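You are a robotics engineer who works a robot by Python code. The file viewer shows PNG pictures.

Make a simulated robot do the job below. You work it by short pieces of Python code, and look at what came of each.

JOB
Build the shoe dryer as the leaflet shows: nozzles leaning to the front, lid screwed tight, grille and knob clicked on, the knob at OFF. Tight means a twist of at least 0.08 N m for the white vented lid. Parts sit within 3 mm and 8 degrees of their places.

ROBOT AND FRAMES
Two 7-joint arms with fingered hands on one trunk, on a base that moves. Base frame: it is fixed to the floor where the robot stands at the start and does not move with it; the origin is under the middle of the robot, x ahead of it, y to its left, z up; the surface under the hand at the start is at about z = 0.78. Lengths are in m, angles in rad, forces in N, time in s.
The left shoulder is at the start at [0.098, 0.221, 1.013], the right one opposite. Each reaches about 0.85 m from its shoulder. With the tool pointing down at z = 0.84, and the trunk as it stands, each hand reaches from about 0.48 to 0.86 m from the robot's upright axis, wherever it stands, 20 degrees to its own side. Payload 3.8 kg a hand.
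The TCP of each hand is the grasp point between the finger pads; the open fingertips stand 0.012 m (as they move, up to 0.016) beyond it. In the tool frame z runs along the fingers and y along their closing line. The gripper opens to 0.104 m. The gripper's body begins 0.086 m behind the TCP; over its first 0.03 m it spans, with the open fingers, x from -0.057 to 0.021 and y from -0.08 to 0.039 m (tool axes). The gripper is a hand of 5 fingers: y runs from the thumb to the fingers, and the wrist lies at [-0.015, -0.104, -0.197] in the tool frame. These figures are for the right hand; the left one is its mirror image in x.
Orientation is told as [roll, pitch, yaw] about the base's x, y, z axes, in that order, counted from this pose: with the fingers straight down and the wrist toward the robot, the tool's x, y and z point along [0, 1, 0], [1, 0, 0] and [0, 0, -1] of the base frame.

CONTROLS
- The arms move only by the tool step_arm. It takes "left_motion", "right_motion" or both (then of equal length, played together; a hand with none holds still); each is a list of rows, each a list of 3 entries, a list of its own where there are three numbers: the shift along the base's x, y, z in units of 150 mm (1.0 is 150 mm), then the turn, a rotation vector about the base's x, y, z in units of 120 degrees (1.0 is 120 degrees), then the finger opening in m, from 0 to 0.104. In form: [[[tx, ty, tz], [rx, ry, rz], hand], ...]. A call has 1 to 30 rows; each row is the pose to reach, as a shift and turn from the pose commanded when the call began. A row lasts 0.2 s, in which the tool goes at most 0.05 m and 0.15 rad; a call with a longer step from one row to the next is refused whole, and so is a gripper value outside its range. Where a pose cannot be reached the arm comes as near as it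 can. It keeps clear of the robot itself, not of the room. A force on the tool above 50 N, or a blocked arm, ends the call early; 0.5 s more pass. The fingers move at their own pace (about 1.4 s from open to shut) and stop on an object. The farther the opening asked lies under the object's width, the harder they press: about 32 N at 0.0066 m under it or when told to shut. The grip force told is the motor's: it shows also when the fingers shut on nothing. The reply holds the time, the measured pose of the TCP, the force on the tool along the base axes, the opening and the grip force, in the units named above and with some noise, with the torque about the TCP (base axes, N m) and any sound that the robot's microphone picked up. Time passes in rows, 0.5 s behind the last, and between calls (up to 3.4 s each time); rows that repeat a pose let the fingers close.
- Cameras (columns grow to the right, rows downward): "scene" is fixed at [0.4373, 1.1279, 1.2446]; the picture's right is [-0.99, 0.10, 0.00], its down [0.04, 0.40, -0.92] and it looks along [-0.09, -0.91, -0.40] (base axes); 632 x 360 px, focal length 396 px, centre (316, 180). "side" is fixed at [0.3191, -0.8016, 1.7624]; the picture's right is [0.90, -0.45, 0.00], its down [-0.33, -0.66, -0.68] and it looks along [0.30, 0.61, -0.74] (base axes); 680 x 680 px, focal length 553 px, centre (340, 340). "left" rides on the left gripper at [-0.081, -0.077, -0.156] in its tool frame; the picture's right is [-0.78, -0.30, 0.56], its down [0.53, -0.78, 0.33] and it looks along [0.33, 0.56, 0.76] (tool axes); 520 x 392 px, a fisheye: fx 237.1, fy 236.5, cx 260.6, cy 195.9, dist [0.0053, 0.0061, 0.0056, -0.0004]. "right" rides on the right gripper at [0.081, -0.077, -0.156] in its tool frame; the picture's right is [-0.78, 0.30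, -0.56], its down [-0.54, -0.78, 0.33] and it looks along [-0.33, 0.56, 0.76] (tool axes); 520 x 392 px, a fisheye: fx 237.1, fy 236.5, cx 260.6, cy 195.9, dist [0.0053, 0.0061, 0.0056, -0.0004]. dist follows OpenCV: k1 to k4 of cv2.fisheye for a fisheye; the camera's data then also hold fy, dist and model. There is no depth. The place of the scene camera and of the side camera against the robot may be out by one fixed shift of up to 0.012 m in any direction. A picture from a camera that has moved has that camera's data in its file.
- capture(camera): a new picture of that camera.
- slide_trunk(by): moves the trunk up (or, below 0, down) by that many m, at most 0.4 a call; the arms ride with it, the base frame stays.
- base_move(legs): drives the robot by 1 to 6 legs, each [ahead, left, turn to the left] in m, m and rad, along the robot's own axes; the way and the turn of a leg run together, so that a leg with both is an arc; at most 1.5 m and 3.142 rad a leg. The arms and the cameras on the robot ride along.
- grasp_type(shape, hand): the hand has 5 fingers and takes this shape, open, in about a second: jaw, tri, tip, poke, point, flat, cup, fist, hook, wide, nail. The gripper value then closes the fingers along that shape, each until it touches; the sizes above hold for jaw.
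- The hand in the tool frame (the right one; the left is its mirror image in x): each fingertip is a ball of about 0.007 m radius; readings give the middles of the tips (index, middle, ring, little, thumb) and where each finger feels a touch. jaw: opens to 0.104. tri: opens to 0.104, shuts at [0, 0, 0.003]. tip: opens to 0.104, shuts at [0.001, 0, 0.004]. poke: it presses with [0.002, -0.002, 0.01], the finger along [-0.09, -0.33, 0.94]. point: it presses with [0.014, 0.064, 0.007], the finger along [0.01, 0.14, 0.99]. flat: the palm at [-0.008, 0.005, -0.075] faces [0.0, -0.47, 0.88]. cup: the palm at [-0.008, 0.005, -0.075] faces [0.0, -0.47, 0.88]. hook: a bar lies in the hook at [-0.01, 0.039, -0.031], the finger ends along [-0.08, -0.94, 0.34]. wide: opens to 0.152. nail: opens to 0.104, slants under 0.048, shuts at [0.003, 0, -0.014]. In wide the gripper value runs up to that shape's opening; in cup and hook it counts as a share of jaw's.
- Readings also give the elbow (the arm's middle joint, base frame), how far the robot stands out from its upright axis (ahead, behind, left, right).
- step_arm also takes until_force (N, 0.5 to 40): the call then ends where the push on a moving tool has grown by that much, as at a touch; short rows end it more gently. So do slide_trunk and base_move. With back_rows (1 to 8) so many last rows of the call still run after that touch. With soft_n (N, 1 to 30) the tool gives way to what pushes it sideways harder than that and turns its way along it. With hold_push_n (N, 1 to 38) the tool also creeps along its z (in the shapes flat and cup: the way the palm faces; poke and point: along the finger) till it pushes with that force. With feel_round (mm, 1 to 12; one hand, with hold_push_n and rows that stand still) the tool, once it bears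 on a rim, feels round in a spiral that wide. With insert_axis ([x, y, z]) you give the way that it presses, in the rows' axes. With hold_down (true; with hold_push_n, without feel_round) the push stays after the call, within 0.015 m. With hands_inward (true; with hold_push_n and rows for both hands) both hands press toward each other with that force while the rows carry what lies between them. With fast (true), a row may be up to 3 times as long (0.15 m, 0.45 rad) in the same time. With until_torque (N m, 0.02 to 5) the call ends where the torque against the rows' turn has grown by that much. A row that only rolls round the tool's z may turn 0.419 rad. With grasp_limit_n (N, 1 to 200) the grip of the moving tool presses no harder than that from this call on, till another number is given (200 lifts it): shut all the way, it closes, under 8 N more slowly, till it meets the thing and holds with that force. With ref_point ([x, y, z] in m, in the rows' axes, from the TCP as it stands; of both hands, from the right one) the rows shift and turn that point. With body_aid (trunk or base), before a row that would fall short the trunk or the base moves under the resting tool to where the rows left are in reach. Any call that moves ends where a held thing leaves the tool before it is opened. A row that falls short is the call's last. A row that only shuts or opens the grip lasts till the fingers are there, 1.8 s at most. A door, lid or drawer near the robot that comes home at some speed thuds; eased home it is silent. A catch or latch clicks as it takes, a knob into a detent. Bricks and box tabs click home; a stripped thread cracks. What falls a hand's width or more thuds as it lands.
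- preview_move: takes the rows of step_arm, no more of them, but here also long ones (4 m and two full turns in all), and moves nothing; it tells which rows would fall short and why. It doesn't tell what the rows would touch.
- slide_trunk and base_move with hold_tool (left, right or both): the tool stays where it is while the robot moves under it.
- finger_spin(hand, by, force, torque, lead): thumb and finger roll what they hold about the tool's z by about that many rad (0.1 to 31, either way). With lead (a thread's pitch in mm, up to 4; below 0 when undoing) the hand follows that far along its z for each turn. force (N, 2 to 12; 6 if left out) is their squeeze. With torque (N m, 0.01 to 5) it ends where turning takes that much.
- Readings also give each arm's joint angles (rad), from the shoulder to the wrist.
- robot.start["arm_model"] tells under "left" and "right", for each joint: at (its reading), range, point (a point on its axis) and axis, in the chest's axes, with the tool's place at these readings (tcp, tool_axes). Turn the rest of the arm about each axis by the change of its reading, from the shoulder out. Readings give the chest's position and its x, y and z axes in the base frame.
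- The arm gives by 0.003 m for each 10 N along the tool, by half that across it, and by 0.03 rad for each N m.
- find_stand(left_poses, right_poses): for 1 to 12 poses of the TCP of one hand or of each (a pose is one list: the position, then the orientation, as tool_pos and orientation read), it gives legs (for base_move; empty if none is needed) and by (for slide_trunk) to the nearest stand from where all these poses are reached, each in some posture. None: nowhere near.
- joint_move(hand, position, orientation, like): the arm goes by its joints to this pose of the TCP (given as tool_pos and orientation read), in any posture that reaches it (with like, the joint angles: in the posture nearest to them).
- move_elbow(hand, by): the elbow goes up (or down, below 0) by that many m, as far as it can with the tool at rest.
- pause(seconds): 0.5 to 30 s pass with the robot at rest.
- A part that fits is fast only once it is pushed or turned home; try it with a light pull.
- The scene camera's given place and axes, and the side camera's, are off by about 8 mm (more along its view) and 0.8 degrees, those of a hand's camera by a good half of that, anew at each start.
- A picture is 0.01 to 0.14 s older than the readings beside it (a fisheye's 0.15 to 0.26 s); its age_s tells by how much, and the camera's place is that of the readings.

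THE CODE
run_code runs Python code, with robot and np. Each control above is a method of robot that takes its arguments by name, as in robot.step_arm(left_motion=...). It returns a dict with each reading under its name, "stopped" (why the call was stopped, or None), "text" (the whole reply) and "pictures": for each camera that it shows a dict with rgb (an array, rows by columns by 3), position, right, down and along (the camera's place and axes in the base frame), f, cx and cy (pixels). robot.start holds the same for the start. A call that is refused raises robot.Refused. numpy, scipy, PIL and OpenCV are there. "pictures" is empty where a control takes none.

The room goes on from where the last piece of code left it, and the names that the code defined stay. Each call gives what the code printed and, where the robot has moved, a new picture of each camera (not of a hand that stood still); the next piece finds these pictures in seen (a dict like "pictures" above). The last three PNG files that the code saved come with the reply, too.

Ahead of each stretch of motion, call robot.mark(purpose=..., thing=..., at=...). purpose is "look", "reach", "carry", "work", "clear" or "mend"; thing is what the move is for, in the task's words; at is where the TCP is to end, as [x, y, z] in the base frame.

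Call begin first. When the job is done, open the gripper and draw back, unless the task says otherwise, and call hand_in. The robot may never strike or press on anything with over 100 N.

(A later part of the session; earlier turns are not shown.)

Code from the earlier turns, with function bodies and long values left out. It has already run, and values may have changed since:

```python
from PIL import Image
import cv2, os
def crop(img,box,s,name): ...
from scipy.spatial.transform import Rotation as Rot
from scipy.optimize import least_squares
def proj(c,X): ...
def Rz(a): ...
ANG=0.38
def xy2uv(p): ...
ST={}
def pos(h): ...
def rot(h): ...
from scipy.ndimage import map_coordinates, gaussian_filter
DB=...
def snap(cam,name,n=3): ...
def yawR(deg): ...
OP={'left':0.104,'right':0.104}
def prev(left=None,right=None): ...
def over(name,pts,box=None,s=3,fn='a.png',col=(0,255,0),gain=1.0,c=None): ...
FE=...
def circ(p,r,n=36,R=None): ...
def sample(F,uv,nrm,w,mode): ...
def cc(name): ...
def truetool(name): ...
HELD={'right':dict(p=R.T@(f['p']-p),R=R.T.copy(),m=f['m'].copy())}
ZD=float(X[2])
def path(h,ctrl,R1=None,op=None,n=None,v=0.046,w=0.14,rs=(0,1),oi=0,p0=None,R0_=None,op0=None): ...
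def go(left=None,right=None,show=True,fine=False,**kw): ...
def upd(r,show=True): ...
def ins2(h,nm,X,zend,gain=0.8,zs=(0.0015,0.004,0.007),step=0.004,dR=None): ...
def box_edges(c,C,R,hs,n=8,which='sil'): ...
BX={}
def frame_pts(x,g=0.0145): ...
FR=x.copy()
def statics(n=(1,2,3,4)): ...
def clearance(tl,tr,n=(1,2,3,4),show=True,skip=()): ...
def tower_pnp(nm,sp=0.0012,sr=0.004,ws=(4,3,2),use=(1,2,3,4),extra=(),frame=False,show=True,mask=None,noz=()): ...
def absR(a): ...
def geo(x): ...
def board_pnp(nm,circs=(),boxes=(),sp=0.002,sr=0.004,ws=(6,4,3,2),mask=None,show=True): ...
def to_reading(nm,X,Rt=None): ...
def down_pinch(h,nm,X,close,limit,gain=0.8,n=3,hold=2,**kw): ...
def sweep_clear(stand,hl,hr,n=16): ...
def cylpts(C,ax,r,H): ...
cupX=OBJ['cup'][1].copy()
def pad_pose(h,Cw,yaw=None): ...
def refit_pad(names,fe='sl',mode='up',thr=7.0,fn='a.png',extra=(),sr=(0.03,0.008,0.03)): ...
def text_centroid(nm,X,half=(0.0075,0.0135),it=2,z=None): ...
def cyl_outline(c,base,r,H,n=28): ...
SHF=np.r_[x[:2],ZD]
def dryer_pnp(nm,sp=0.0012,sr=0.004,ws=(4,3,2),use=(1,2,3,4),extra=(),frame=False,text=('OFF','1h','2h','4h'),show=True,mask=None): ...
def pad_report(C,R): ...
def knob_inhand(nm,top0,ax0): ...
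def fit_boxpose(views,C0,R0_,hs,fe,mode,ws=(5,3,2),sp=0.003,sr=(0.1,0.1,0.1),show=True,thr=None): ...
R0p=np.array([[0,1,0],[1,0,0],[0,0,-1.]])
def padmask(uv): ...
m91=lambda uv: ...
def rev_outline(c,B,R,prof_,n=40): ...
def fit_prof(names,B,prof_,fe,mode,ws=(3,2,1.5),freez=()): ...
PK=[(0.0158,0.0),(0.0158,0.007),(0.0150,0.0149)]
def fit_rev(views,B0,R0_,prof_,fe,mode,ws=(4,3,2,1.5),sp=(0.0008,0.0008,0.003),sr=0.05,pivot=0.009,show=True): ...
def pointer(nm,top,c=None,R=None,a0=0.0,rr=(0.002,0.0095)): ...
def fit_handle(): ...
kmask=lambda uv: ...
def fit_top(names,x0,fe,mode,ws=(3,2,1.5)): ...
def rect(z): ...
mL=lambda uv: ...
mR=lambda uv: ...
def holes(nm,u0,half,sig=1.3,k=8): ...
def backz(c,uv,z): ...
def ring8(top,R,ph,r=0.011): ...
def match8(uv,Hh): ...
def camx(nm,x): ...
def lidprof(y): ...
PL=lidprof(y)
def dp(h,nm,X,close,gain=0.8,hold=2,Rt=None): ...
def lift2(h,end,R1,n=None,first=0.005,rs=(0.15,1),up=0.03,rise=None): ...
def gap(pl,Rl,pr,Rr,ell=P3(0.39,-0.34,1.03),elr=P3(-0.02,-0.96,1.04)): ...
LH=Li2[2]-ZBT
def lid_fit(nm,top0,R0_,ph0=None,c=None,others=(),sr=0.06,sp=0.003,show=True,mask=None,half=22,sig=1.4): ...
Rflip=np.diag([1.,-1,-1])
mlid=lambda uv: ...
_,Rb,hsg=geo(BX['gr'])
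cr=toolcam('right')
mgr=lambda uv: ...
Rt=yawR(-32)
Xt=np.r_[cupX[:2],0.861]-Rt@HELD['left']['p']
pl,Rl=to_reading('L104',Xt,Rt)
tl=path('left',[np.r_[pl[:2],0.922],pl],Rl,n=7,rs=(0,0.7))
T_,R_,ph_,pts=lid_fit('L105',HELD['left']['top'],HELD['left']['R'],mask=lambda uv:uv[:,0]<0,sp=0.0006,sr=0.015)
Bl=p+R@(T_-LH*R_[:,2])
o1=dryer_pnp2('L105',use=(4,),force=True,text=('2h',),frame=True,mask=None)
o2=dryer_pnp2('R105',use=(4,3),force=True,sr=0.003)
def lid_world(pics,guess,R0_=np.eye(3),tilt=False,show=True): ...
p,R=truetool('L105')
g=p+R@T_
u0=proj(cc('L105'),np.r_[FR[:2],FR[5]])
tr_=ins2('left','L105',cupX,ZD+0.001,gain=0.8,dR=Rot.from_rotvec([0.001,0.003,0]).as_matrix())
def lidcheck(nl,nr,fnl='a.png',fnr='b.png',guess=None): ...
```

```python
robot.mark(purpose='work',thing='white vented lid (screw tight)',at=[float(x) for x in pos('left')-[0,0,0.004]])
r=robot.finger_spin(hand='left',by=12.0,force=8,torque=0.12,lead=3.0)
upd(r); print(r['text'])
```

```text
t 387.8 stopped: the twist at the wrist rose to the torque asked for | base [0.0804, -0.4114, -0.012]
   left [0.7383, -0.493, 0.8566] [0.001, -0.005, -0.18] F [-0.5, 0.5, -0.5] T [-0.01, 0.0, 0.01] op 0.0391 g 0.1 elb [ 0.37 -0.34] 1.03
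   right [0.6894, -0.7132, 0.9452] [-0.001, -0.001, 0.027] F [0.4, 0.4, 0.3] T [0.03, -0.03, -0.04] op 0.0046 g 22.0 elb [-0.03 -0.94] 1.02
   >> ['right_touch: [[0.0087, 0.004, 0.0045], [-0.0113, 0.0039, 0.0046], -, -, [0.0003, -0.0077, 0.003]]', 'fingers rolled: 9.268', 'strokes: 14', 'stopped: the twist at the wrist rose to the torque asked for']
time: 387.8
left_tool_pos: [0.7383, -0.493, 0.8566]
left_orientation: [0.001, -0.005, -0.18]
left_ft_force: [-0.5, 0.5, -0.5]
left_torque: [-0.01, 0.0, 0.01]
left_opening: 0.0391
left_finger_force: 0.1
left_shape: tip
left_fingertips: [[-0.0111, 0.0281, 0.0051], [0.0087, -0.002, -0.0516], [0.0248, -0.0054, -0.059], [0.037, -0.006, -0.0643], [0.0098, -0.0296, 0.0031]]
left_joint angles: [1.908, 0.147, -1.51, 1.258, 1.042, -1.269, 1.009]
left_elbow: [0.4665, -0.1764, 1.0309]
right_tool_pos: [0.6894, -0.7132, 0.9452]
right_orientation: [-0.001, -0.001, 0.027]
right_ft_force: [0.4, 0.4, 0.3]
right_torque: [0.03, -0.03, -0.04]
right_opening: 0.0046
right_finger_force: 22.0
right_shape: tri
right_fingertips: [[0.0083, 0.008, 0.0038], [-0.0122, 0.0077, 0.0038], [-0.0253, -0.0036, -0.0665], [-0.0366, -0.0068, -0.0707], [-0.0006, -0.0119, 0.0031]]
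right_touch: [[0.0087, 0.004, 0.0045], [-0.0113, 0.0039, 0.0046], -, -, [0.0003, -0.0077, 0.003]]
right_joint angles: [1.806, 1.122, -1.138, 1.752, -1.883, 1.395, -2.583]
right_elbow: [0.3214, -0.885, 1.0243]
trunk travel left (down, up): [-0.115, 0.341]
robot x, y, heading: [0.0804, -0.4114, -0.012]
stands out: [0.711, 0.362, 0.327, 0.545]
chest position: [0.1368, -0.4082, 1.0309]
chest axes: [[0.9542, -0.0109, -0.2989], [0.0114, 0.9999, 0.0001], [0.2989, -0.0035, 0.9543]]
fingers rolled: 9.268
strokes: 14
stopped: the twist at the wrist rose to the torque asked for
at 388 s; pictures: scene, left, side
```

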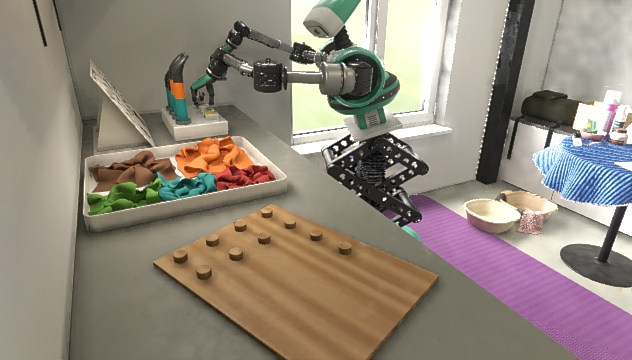

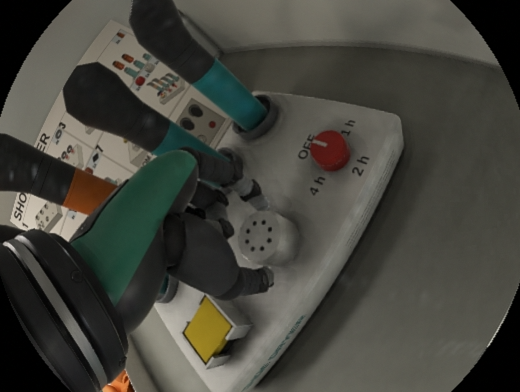

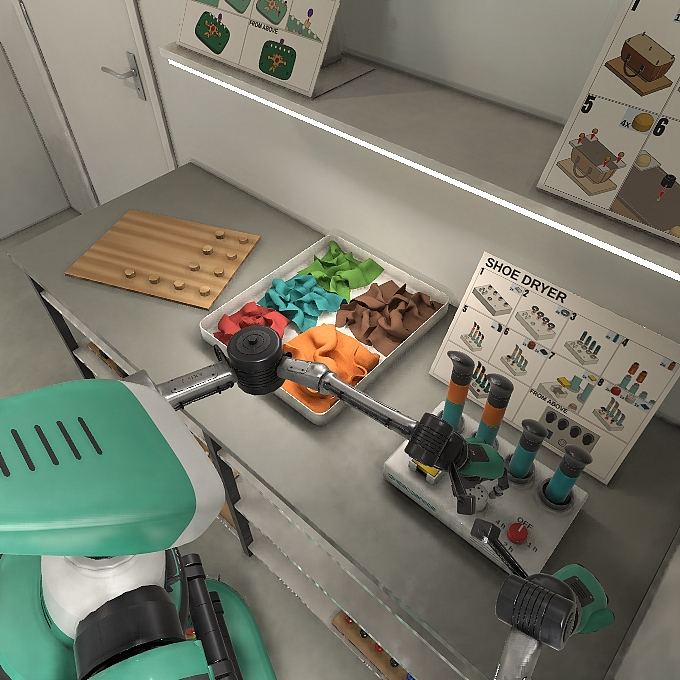

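```python
snap('left','L107',4); snap('right','R107',4); snap('side','S107',3)
y=lidcheck('L107','R107',guess=cupX+[0,0,0.0165])
def shift(a,b,box):
    A=DB[a]['rgb'].mean(2)[box[1]:box[3],box[0]:box[2]].astype(np.float32); B=DB[b]['rgb'].mean(2)[box[1]:box[3],box[0]:box[2]].astype(np.float32)
    W=np.eye(2,3,dtype=np.float32); cv2.findTransformECC(A,B,W,cv2.MOTION_TRANSLATION,(3,100,1e-6),None,3); return np.round(W[:,2],2)
print('dryer shift px',shift('S100','S107',(530,440,595,520)),shift('S100','S107',(383,440,405,495)),'ref',shift('S100','S107',(560,300,660,400)))
for nm in('R104','R107'):
    Cg,Rgp,pts=fit_boxpose([(nm,cr,mgr,True)],np.array([0,0,0.0138]),R0p,hsg,'blu','up',sp=(0.002,0.002,0.001),sr=(0.06,0.06,0.06))
    print(np.round(Cg*1000,1))
u0=proj(cr,Cg)
over('R107',[box_edges(cr,Cg,Rgp,hsg,n=12)[1],pts[0]],(u0[0]-55,u0[1]-55,u0[0]+55,u0[1]+55),7,'c.png',gain=1.6)
```

```text
tool-cup [ 1.   0.9 10.2] off [-0.5 -1.1  0.3]
lid top - cup (u,v,z) [-0.2 -0.4 15.4] z 0.8620 phase 32.0 tilt [-0.1 -0.6] rms 0.06 shift [-0.  -0.1 -0.1  0.1] sd [0.4 0.4 0.7 0.2 0.5 0.5]
dryer shift px [-0.1   0.11] [ 0.1 -0.2] ref [ 0.   -0.01]
n [31] med 0.23 dC [-0.4  0.6 -0.7] drot [-1.   0.   0.2] sd [0.7 0.7 1.5 1.6 1.9 0.7] bias [-0.72]
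[ 0.6 -0.4 14.5]
n [30] med 0.20 dC [-0.9 -0.4 -0.5] drot [-2.6 -0.3  1.7] sd [0.6 0.7 1.2 2.5 1.9 0.7] bias [-0.36]
[-0.4 -0.9 14.3]
at 388 s; pictures: a.png, b.png, c.png
```

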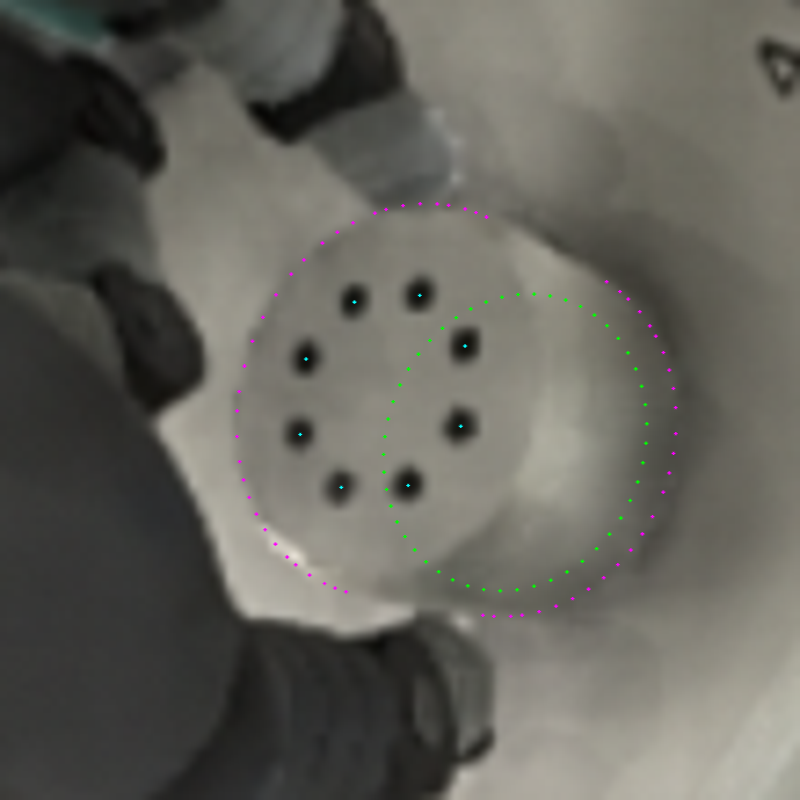

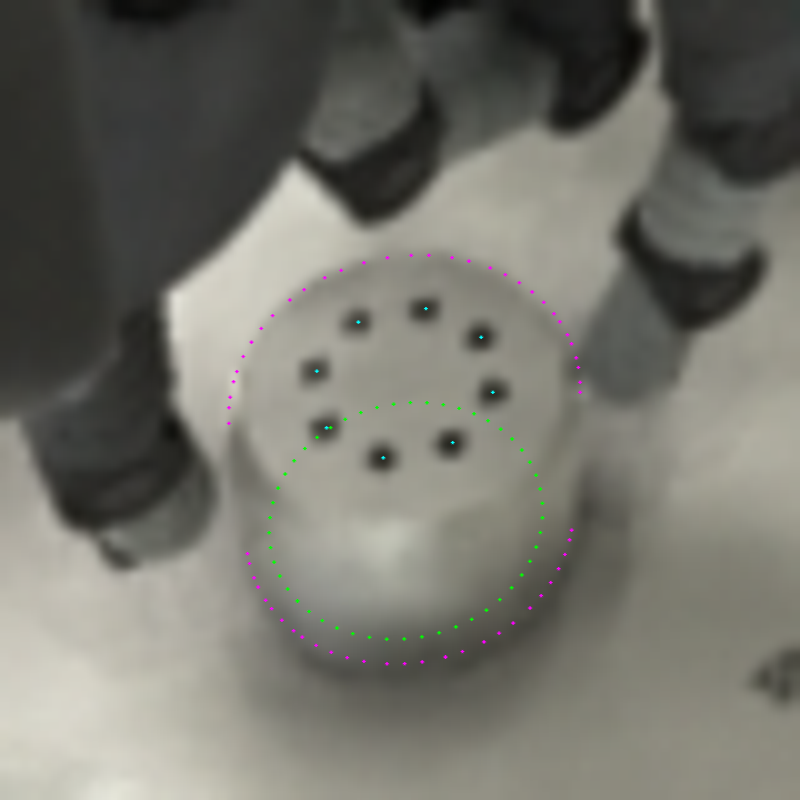

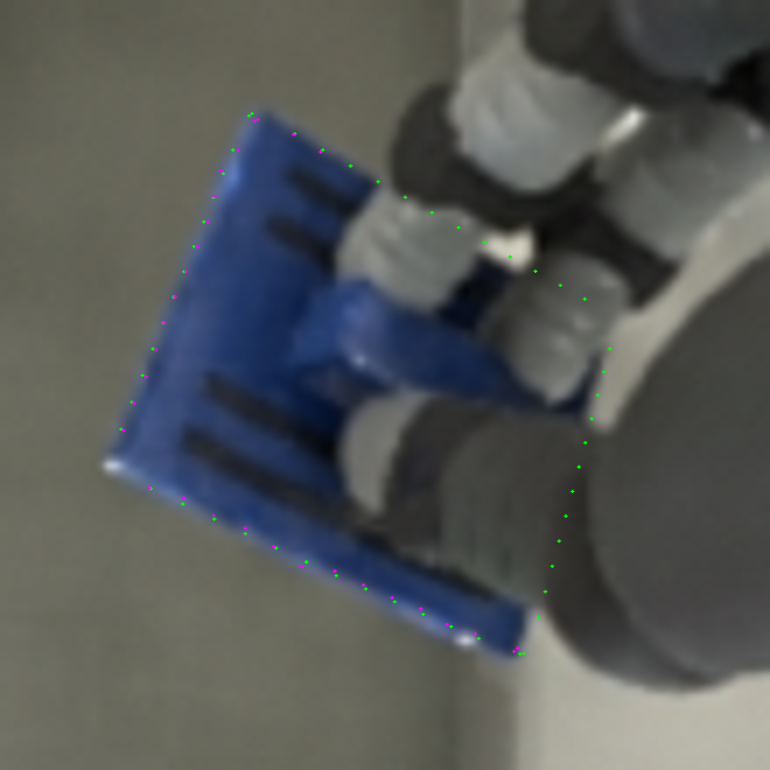

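```python
p0=pos('left'); R0_=rot('left'); OP['left']=0.047
tl=[(p0,R0_,0.054),(p0,R0_,0.03)]+[(p0,Rz(-0.02*i)@R0_,0.03) for i in range(1,16)]
robot.mark(purpose='work',thing='white vented lid (check that it is tight)',at=[float(x) for x in p0])
r=go(tl,None,fine=True,until_torque=0.11)
snap('left','L108',4); snap('right','R108',4)
y=lidcheck('L108','R108',guess=cupX+[0,0,0.0155])
print(ST['left_fingertips'])
```

```text
t 390.9 stopped: stopped in row 8 (left hand): the torque grew by the amount asked; the commanded pose is now the measured one | base [0.0804, -0.4114, -0.012]
   left [0.7383, -0.4925, 0.8562] [0.003, -0.004, -0.276] F [-1.4, 0.7, 1.2] T [0.02, 0.02, 0.19] op 0.0392 g 10.0 elb [ 0.37 -0.33] 1.03
   right [0.6893, -0.7131, 0.9454] [-0.001, -0.001, 0.027] F [0.4, -0.1, -0.4] T [-0.02, -0.02, 0.03] op 0.0023 g 21.6 elb [-0.03 -0.94] 1.02
   >> ['left_touch: [[-0.0012, 0.0208, 0.0042], -, -, -, [-0.0019, -0.0223, 0.0027]]', 'right_touch: [[0.0107, -0.0003, 0.0024], [-0.0087, 0.0069, 0.0052], -, -, [-0.0013, -0.0089, 0.0032]]']
   err left [ 0.   0.5 -0.4] [ 0.13  0.01 11.69]
tool-cup [1.3 1.6 9.9] off [-0.5 -0.8  0.3]
lid top - cup (u,v,z) [-0.2 -0.3 15.5] z 0.8621 phase 31.9 tilt [-0.  -0.2] rms 0.08 shift [-0.1 -0.1 -0.1  0.2] sd [0.4 0.4 0.6 0.2 0.5 0.5]
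[[-0.0005, 0.0258, 0.0039], [0.0083, -0.002, -0.059], [0.0249, -0.0044, -0.0652], [0.0377, -0.0049, -0.0705], [-0.0019, -0.0291, 0.0033]]
at 391 s; pictures: scene, left, side, a.png, b.png
```

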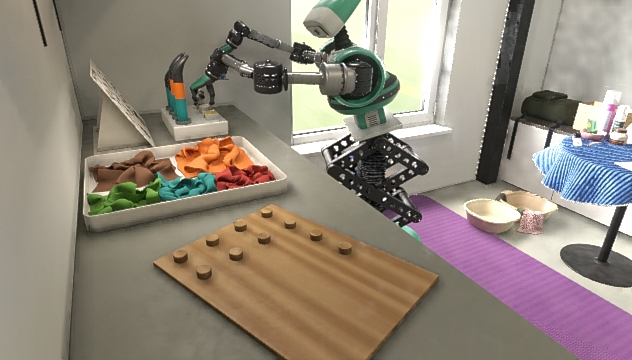

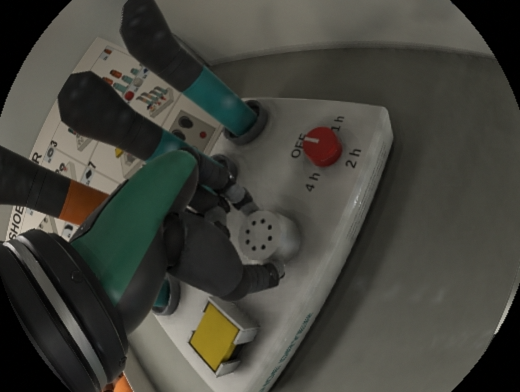

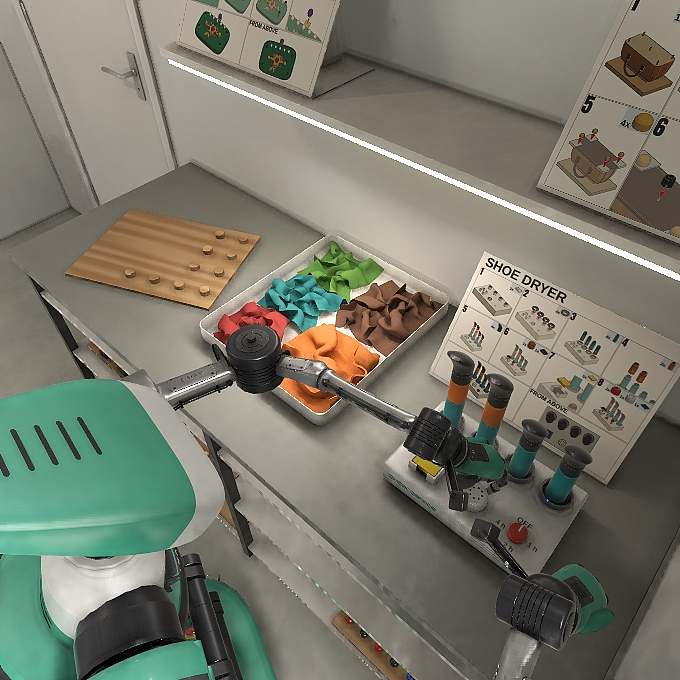

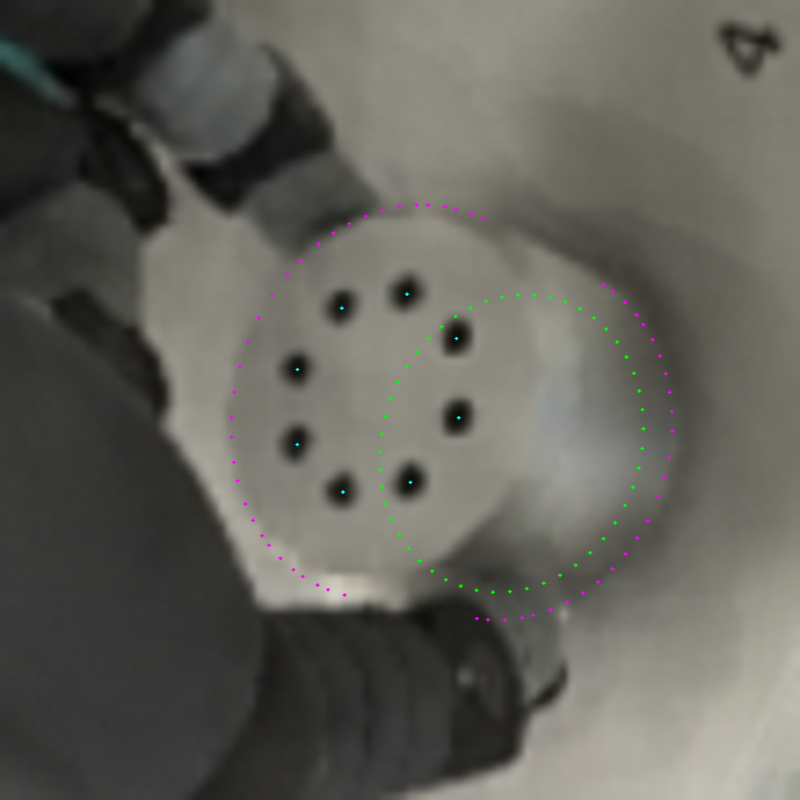

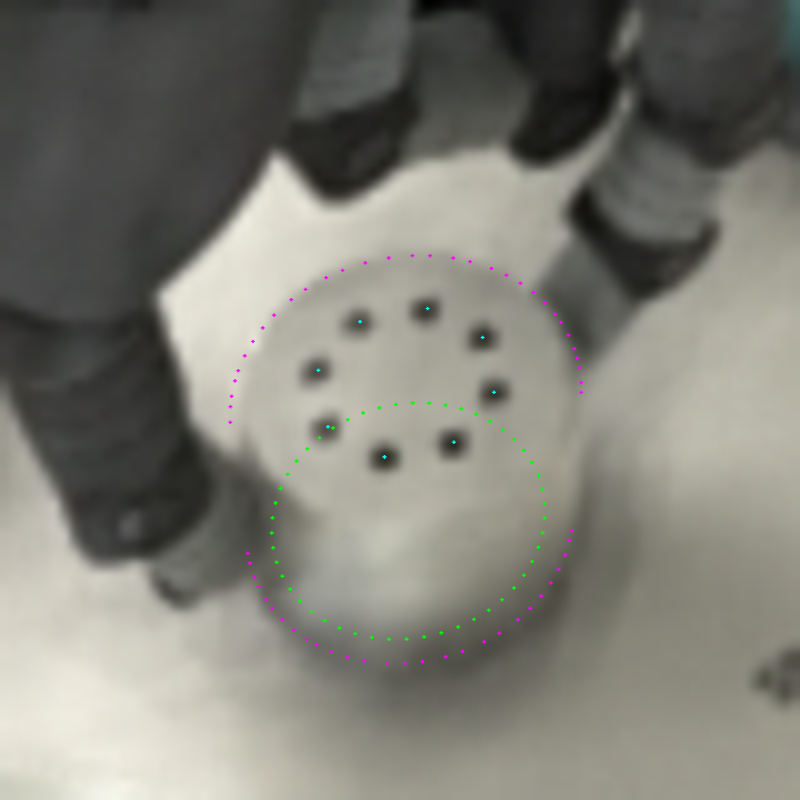

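```python
print(ST['right_fingertips'],ST['right_touch'])
u0=proj(cr,Cg)
ims=[over(nm,[box_edges(cr,Cg,Rgp,hsg,n=12)[1]],(u0[0]-60,u0[1]-60,u0[0]+60,u0[1]+60),5,None,gain=1.6) for nm in('R107','R108')]
Image.fromarray(np.hstack(ims)).save('a.png')
crop(np.clip(DB['R108']['rgb']*1.3,0,255),(0,0,520,392),2,'b.png')
```

```text
[[0.0129, 0.0035, 0.0015], [-0.0079, 0.0096, 0.0041], [-0.0253, -0.0036, -0.0665], [-0.0366, -0.0068, -0.0707], [-0.0025, -0.0126, 0.0033]] [[0.0107, -0.0003, 0.0024], [-0.0087, 0.0069, 0.0052], None, None, [-0.0013, -0.0089, 0.0032]]
at 391 s; pictures: a.png, b.png
```

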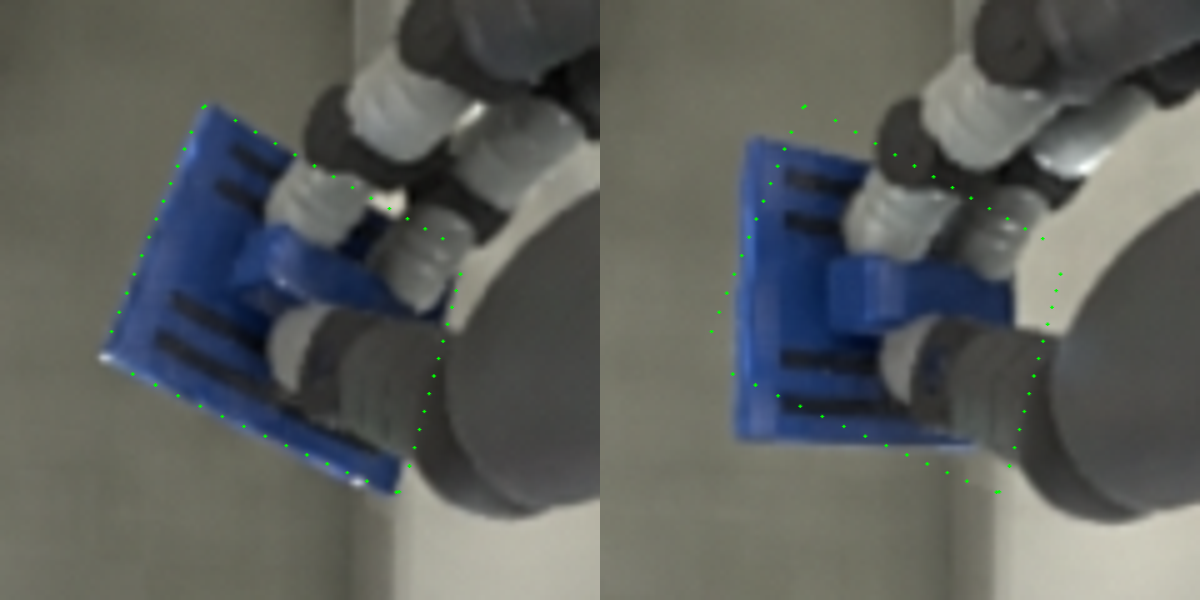

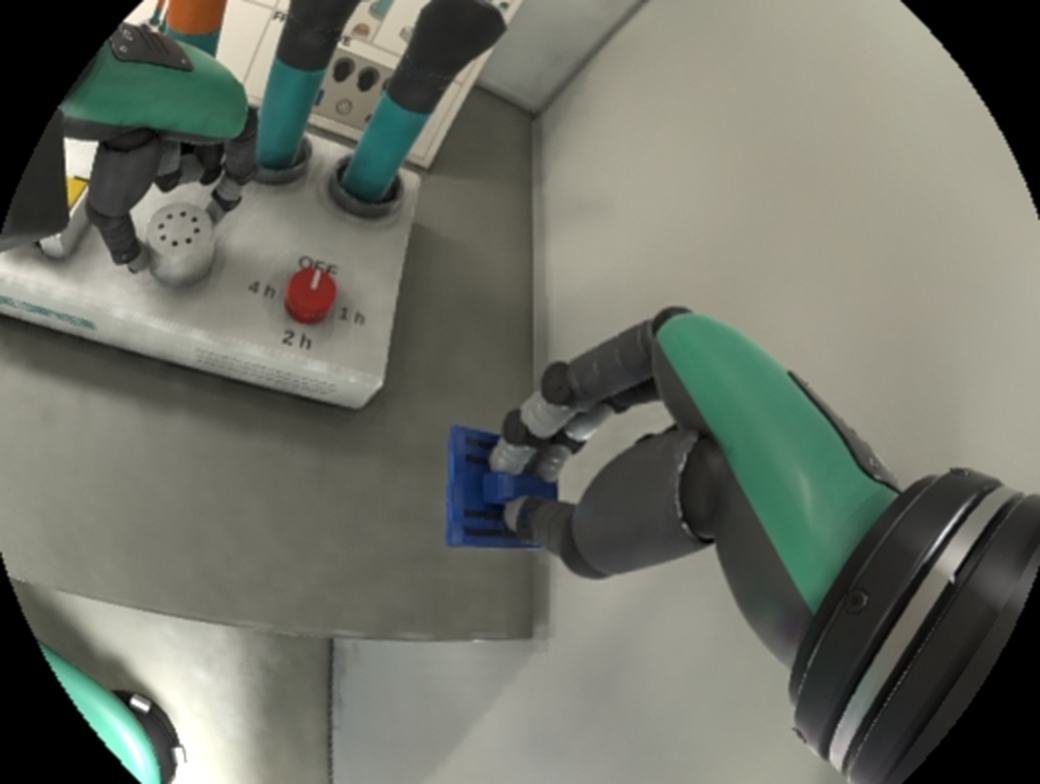

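```python
snap('right','R109',6); snap('side','S109',4)
mgr2=lambda uv:((uv[:,0]<243)|((uv[:,1]>268)&(uv[:,0]<266)))
FE['bl2']=lambda im:(im[...,0]+im[...,1])/2-im[...,2]
best=None
for a in(15,20,25):
    Cg2,Rg2,pts=fit_boxpose([('R109',cr,mgr2,True)],np.array([0,-0.002,0.014]),R0p@Rz(np.radians(a)),hsg,'bl2','up',sp=(0.003,0.003,0.0015),sr=(0.15,0.15,0.15),ws=(6,4,3,2))
    print(np.round(Cg2*1000,1),np.round(np.degrees(Rot.from_matrix(R0p.T@Rg2).as_euler('xyz')),1))
hh=np.array([0.005,0.015,0.006]); Ch_=Cg2+Rg2[:,2]*0.0075
u0=proj(cr,Cg)
over('R109',[box_edges(cr,Cg2,Rg2,hsg,n=12)[1],pts[0],box_edges(cr,Ch_,Rg2,hh,n=12,which='top')[1]],(u0[0]-45,u0[1]-45,u0[0]+45,u0[1]+45),10,'a.png',gain=1.9)
p,R=truetool('R108'); u0=proj(cc('S109'),p)
over('S109',[box_edges(cc('S109'),p+R@Cg2,R@Rg2,hsg,n=12)[1]],(u0[0]-60,u0[1]-60,u0[0]+60,u0[1]+60),6,'b.png',gain=1.6)
print(ST['right_fingertips'])
```

```text
n [26] med 0.16 dC [0.3 0.2 0.2] drot [ 0.4 -1.5  7.4] sd [0.6 1.3 1.4 5.  2.6 1.1] bias [0.3]
[ 0.2 -1.8 13.8] [ 0.3 -1.5 22.4]
n [26] med 0.16 dC [0.3 0.2 0.2] drot [ 0.4 -1.6  2.4] sd [0.5 1.3 1.4 5.  2.6 1.1] bias [0.29]
[ 0.3 -1.8 13.8] [ 0.3 -1.6 22.4]
n [26] med 0.16 dC [0.3 0.2 0.1] drot [ 0.4 -1.8 -2.5] sd [0.4 1.3 1.4 5.  2.7 1.1] bias [0.28]
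[ 0.3 -1.8 13.9] [ 0.5 -1.8 22.5]
[[0.0129, 0.0035, 0.0015], [-0.0079, 0.0096, 0.0041], [-0.0253, -0.0036, -0.0665], [-0.0366, -0.0068, -0.0707], [-0.0025, -0.0126, 0.0033]]
at 391 s; pictures: a.png, b.png
```

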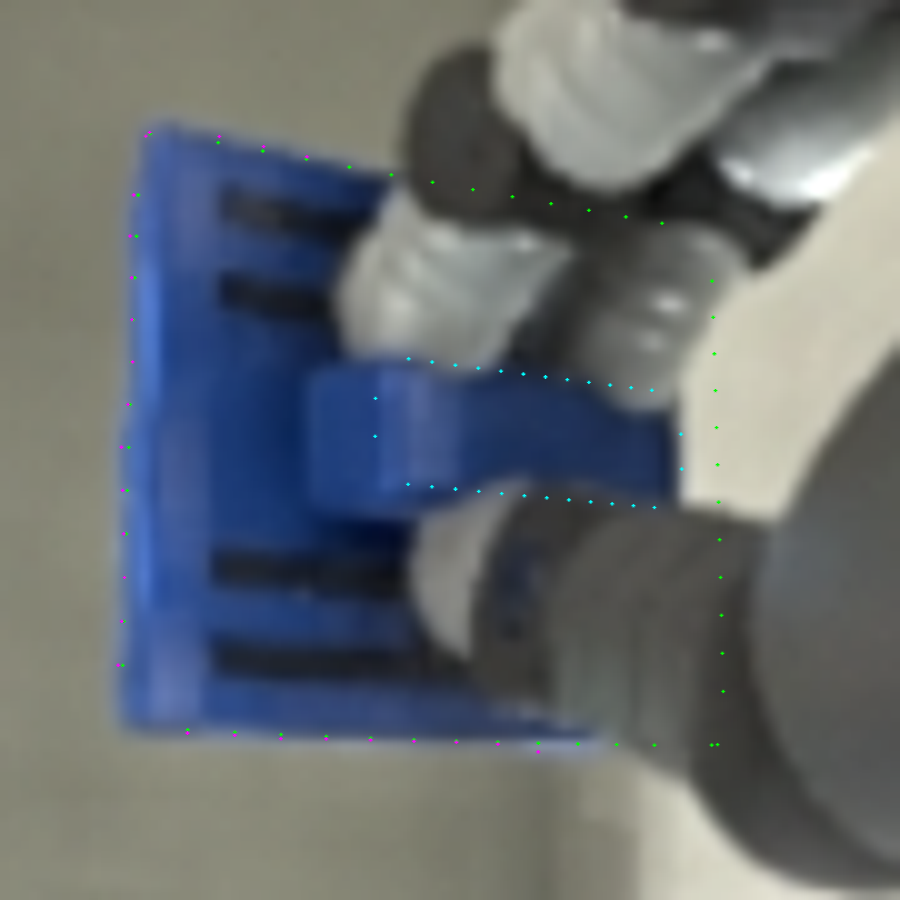

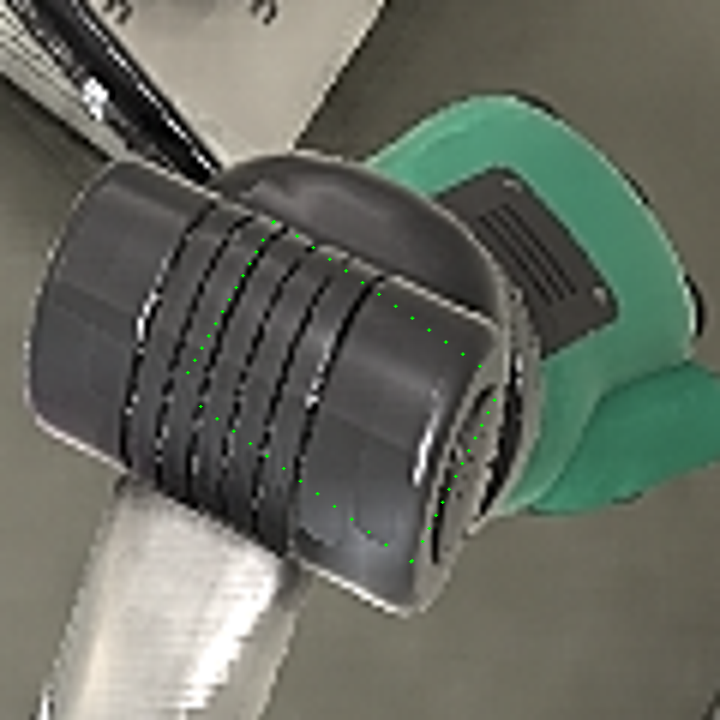

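```python
def rect(nm,c,C,R,z,ext=0.036,res=0.0001,gain=1.6):
    s=np.arange(-ext,ext,res)+res/2; Y,X=np.meshgrid(-s,-s); P_=C+X[...,None]*R[:,0]+Y[...,None]*R[:,1]+z*R[:,2]; uv=proj(c,P_)
    im=np.stack([map_coordinates(DB[nm]['rgb'][...,k],[uv[...,1]-.5,uv[...,0]-.5],order=3) for k in range(3)],-1); im=np.ascontiguousarray(np.clip(im*gain,0,255).astype(np.uint8))
    for t in np.arange(-0.035,0.036,0.005):
        i=int((ext-t)/res); cv2.line(im,(i,0),(i,12 if abs(t)>1e-6 else 30),(255,0,0),1); cv2.line(im,(0,i),(12 if abs(t)>1e-6 else 30,i),(255,0,0),1)
    return im
C,Rb,_=geo(BX['gr'])
Image.fromarray(np.hstack([rect('R101',cc('R101'),C,Rb,0.0014),rect('R100',cc('R100'),C,Rb,0.0014)])).save('a.png')
Image.fromarray(np.hstack([rect('R101',cc('R101'),C,Rb,0.0136),rect('C100',cc('C100'),C,Rb,0.0136,gain=1.5)])).save('b.png')
Image.fromarray(np.hstack([rect('R109',cr,Cg2,Rg2,0.0014,gain=2),rect('R109',cr,Cg2,Rg2,0.0136,gain=2)])).save('c.png')
```

```text
at 391 s; pictures: a.png, b.png, c.png
```

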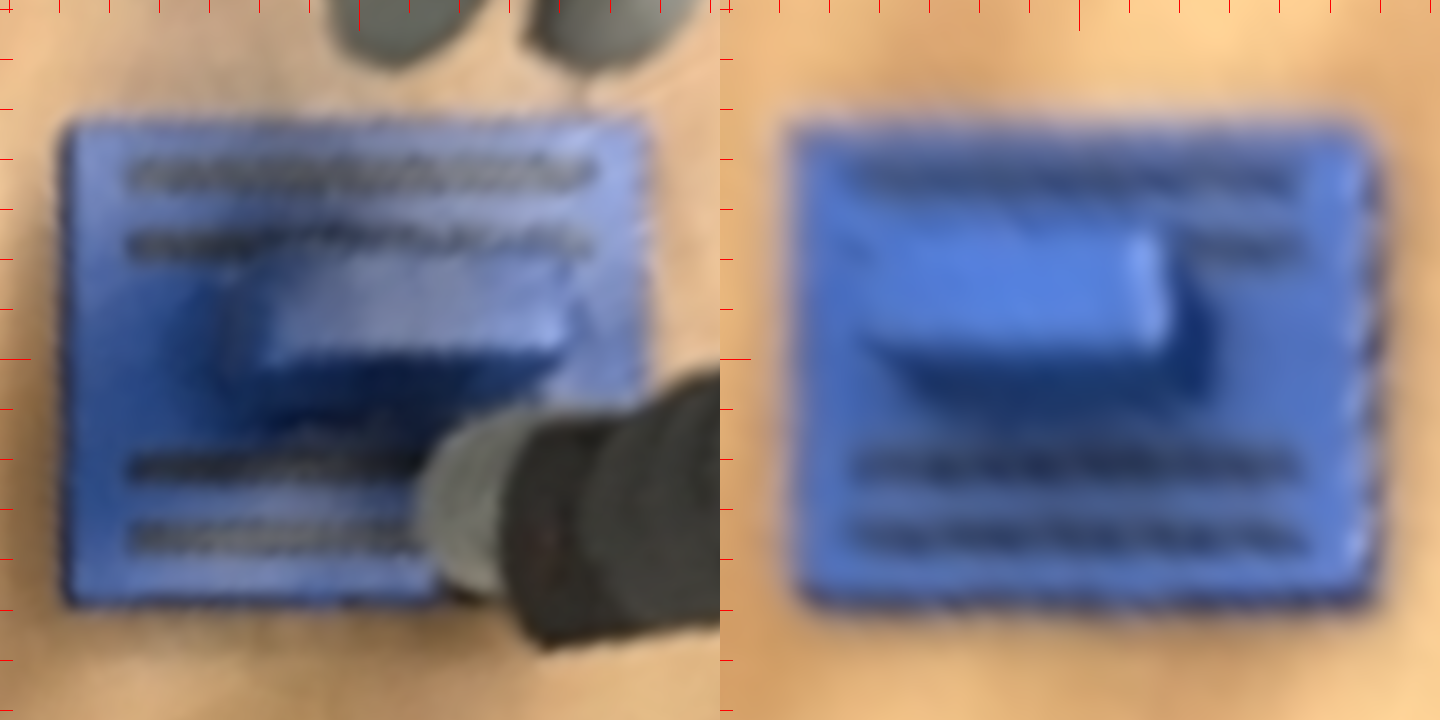

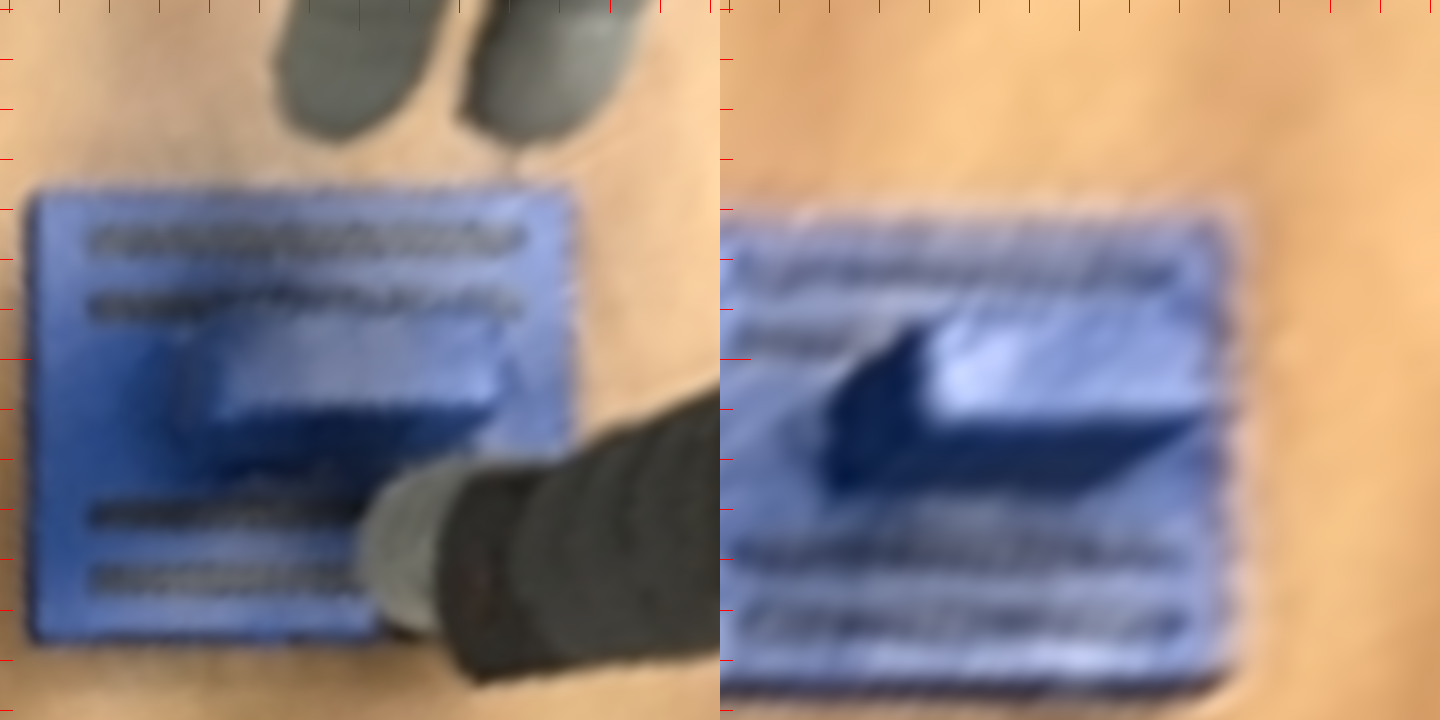

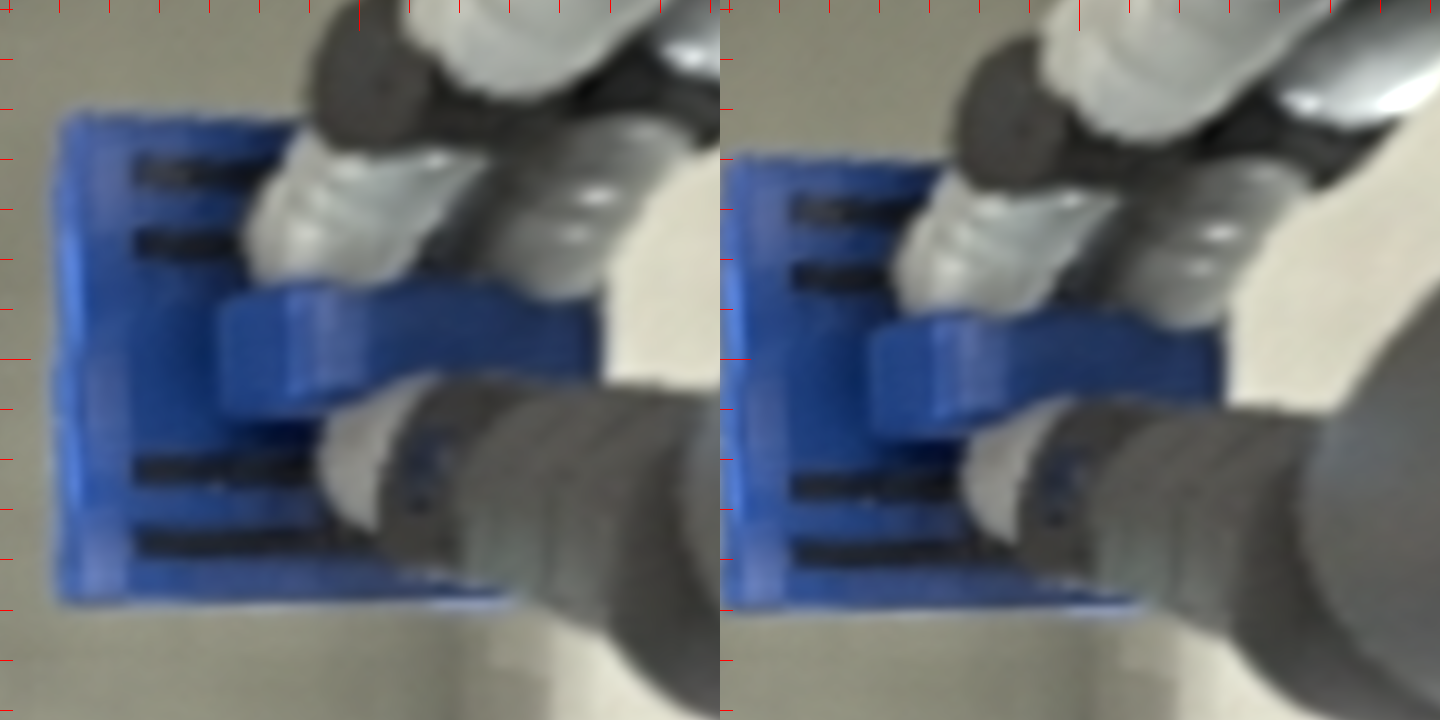

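```python
SLX=(-0.0182,-0.0112,0.0112,0.0182); SLY=0.0232
def grille_feats(vis):
    """model points (grille frame), tangent, kind"""
    F_=[]
    for x in SLX:
        for y in np.arange(-0.02,0.0201,0.0025): F_.append((x,y,0.0015,0,1,0,0))
        for s_ in(-1,1): F_+= [(x,s_*SLY,0.0015,1,0,0,1)]*2
    F_=np.array(F_); return F_[vis(F_[:,:3])]
def fit_grille(views,C0,R0_,ws=(4,3,2,1.5),sp=(0.003,0.003,0.002),sr=(0.15,0.15,0.15),show=True,extra=None):
    """views: (name,cam,mask for silhouette(uv),mask for slots(uv),own)"""
    x=np.zeros(6); nv=len(views); sh=np.zeros((nv,2)); own=np.array([v[4] for v in views]); F0=grille_feats(lambda P:np.ones(len(P),bool))
    pose=lambda x:(C0+R0_@x[:3],R0_@Rot.from_rotvec(x[3:6]).as_matrix())
    for w in ws:
        D_=[]; C,R=pose(x)
        for k,v in enumerate(views):
            im=DB[v[0]]['rgb']; c=v[1]
            A,uv,nr=box_edges(c,C,R,hsg,n=16); uv=uv+sh[k]*1000; d,st=sample(FE['bl2'](im),uv,nr,w,'up'); ok=(st>0.25*np.percentile(st,70))&v[2](uv)
            P_=[(A*hsg)[ok]]; M_=[(uv+d[:,None]*nr)[ok]]; N_=[nr[ok]]; Kd=[np.ones(ok.sum())]
            if v[3] is not None:
                X=C+F0[:,:3]@R.T; u2=proj(c,X); t=proj(c,X+0.0005*F0[:,3:6]@R.T)-u2; n2=np.stack([t[:,1],-t[:,0]],-1); n2/=np.linalg.norm(n2,axis=1,keepdims=True); n2*=np.sign(np.sum(n2*(u2-proj(c,C)),1))[:,None]; u2=u2+sh[k]*1000
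                for kind,mode in((0,'valley'),(1,'up')):
                    s_=(F0[:,6]==kind)&v[3](u2)
                    if s_.any():
                        d,st=sample(im[...,2],u2[s_],n2[s_],min(w,3),mode); ok=st>0.3*np.percentile(st,70)
                        P_.append(F0[s_,:3][ok]); M_.append((u2[s_]+d[:,None]*n2[s_])[ok]); N_.append(n2[s_][ok]); Kd.append(np.zeros(ok.sum()))
            D_.append([np.concatenate(q) for q in(P_,M_,N_,Kd)])
        def f(y):
            C,R=pose(y); S=y[6:6+2*nv].reshape(nv,2)*1000; b=y[6+2*nv:]*1000
            return np.concatenate([(np.sum((proj(v[1],C+d[0]@R.T)+S[k]-d[1])*d[2],1)+b[k]*d[3])/np.where(d[3]>0,0.5,0.3) for k,(v,d) in enumerate(zip(views,D_))]+[y[:3]/np.array(sp),y[3:6]/np.array(sr),(S/np.where(own,0.05,0.6)[:,None]).ravel(),b/0.4]+([] if extra is None else [extra(C,R)]))
        jac=lambda y:np.stack([(f(y+e)-f(y-e))/2e-5 for e in np.eye(len(y))*1e-5],1)
        s=least_squares(f,np.r_[x,sh.ravel(),np.zeros(nv)],jac=jac,x_scale=0.001,loss='soft_l1',f_scale=0.8); x=s.x[:6]; sh=s.x[6:6+2*nv].reshape(nv,2)
    C,R=pose(x)
    if show: Cv=np.linalg.inv(s.jac.T@s.jac); print('n',[len(d[0]) for d in D_],'cost %.1f'%s.cost,'C',np.round(C*1000,1),'euler',np.round(np.degrees(Rot.from_matrix((R0p.T if R[2,2]<0 else Rz(FR[2]).T)@R).as_euler('xyz')),1),'sd',np.round(np.sqrt(np.diag(Cv))[:6]*[1e3,1e3,1e3,57,57,57],1),'bias',np.round(s.x[-nv:]*1000,2),'sh',np.round(sh.ravel()*1000,1))
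    return C,R,[d[1] for d in D_]
print(u0:=proj(cr,Cg))
ms=lambda uv:(uv[:,0]<243)|((uv[:,1]>268)&(uv[:,0]<267))|((uv[:,0]>272)&(uv[:,1]>243)&(uv[:,1]<252.5))
mk=lambda uv:((uv[:,0]<242)&(uv[:,1]<240))|((uv[:,0]<249)&(uv[:,1]>255))|((uv[:,0]<254)&(uv[:,1]>265))
for t0 in(3,7,11):
    Cg3,Rg3,pts=fit_grille([('R109',cr,ms,mk,True)],np.array([0.001,-0.002,0.013]),R0p@Rot.from_euler('xyz',[t0,0,22],degrees=True).as_matrix())
def gr_pts(c,C,R): 
    return [box_edges(c,C,R,hsg,n=16)[1],box_edges(c,C+R[:,2]*0.0075,R,hh,n=12,which='top')[1],proj(c,C+grille_feats(lambda P:np.ones(len(P),bool))[:,:3]@R.T)]
over('R109',gr_pts(cr,Cg3,Rg3)+[pts[0]],(u0[0]-45,u0[1]-45,u0[0]+45,u0[1]+45),10,'a.png',gain=1.9)
# same fit on the level pictures, as a check
for nm in('R102','R103','R104','R107'):
    fit_grille([(nm,cr,mgr,lambda uv:(uv[:,0]<243)|((uv[:,0]<252)&(uv[:,1]<222)),True)],np.array([0,-0.001,0.014]),R0p)
```

```text
[256.1522 245.4421]
n [66] cost 10.6 C [ 1.3 -2.2 15. ] euler [ 7.8 -2.4 23.1] sd [0.2 0.5 0.8 0.5 0.8 0.4] bias [0.29] sh [-0.  0.]
n [66] cost 10.4 C [ 1.3 -2.2 15. ] euler [ 7.8 -2.4 23.1] sd [0.2 0.5 0.7 0.5 0.8 0.5] bias [0.29] sh [-0.  0.]
n [66] cost 10.5 C [ 1.3 -2.2 15. ] euler [ 7.8 -2.4 23.1] sd [0.2 0.6 0.7 0.5 0.8 0.5] bias [0.29] sh [-0.  0.]
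n [64] cost 8.6 C [ 0.5 -1.3 13.4] euler [ 1.2 -0.6  0.3] sd [0.5 0.5 1.1 1.  0.8 0.3] bias [-0.23] sh [ 0. -0.]
n [64] cost 6.3 C [-0.3 -0.2 15.7] euler [-0.7  0.3  0.6] sd [0.5 0.4 1.  0.9 0.8 0.3] bias [0.11] sh [-0. -0.]
n [65] cost 7.8 C [ 0.5 -0.6 14.6] euler [ 1.7  1.4 -0.1] sd [0.5 0.4 1.  0.7 0.8 0.3] bias [0.24] sh [-0. -0.]
n [61] cost 10.5 C [-0.9 -0.8 15.2] euler [ 0.6 -0.4  1.2] sd [0.6 0.5 1.3 1.6 0.9 0.4] bias [0.54] sh [-0.  0.]
at 391 s; pictures: a.png
```

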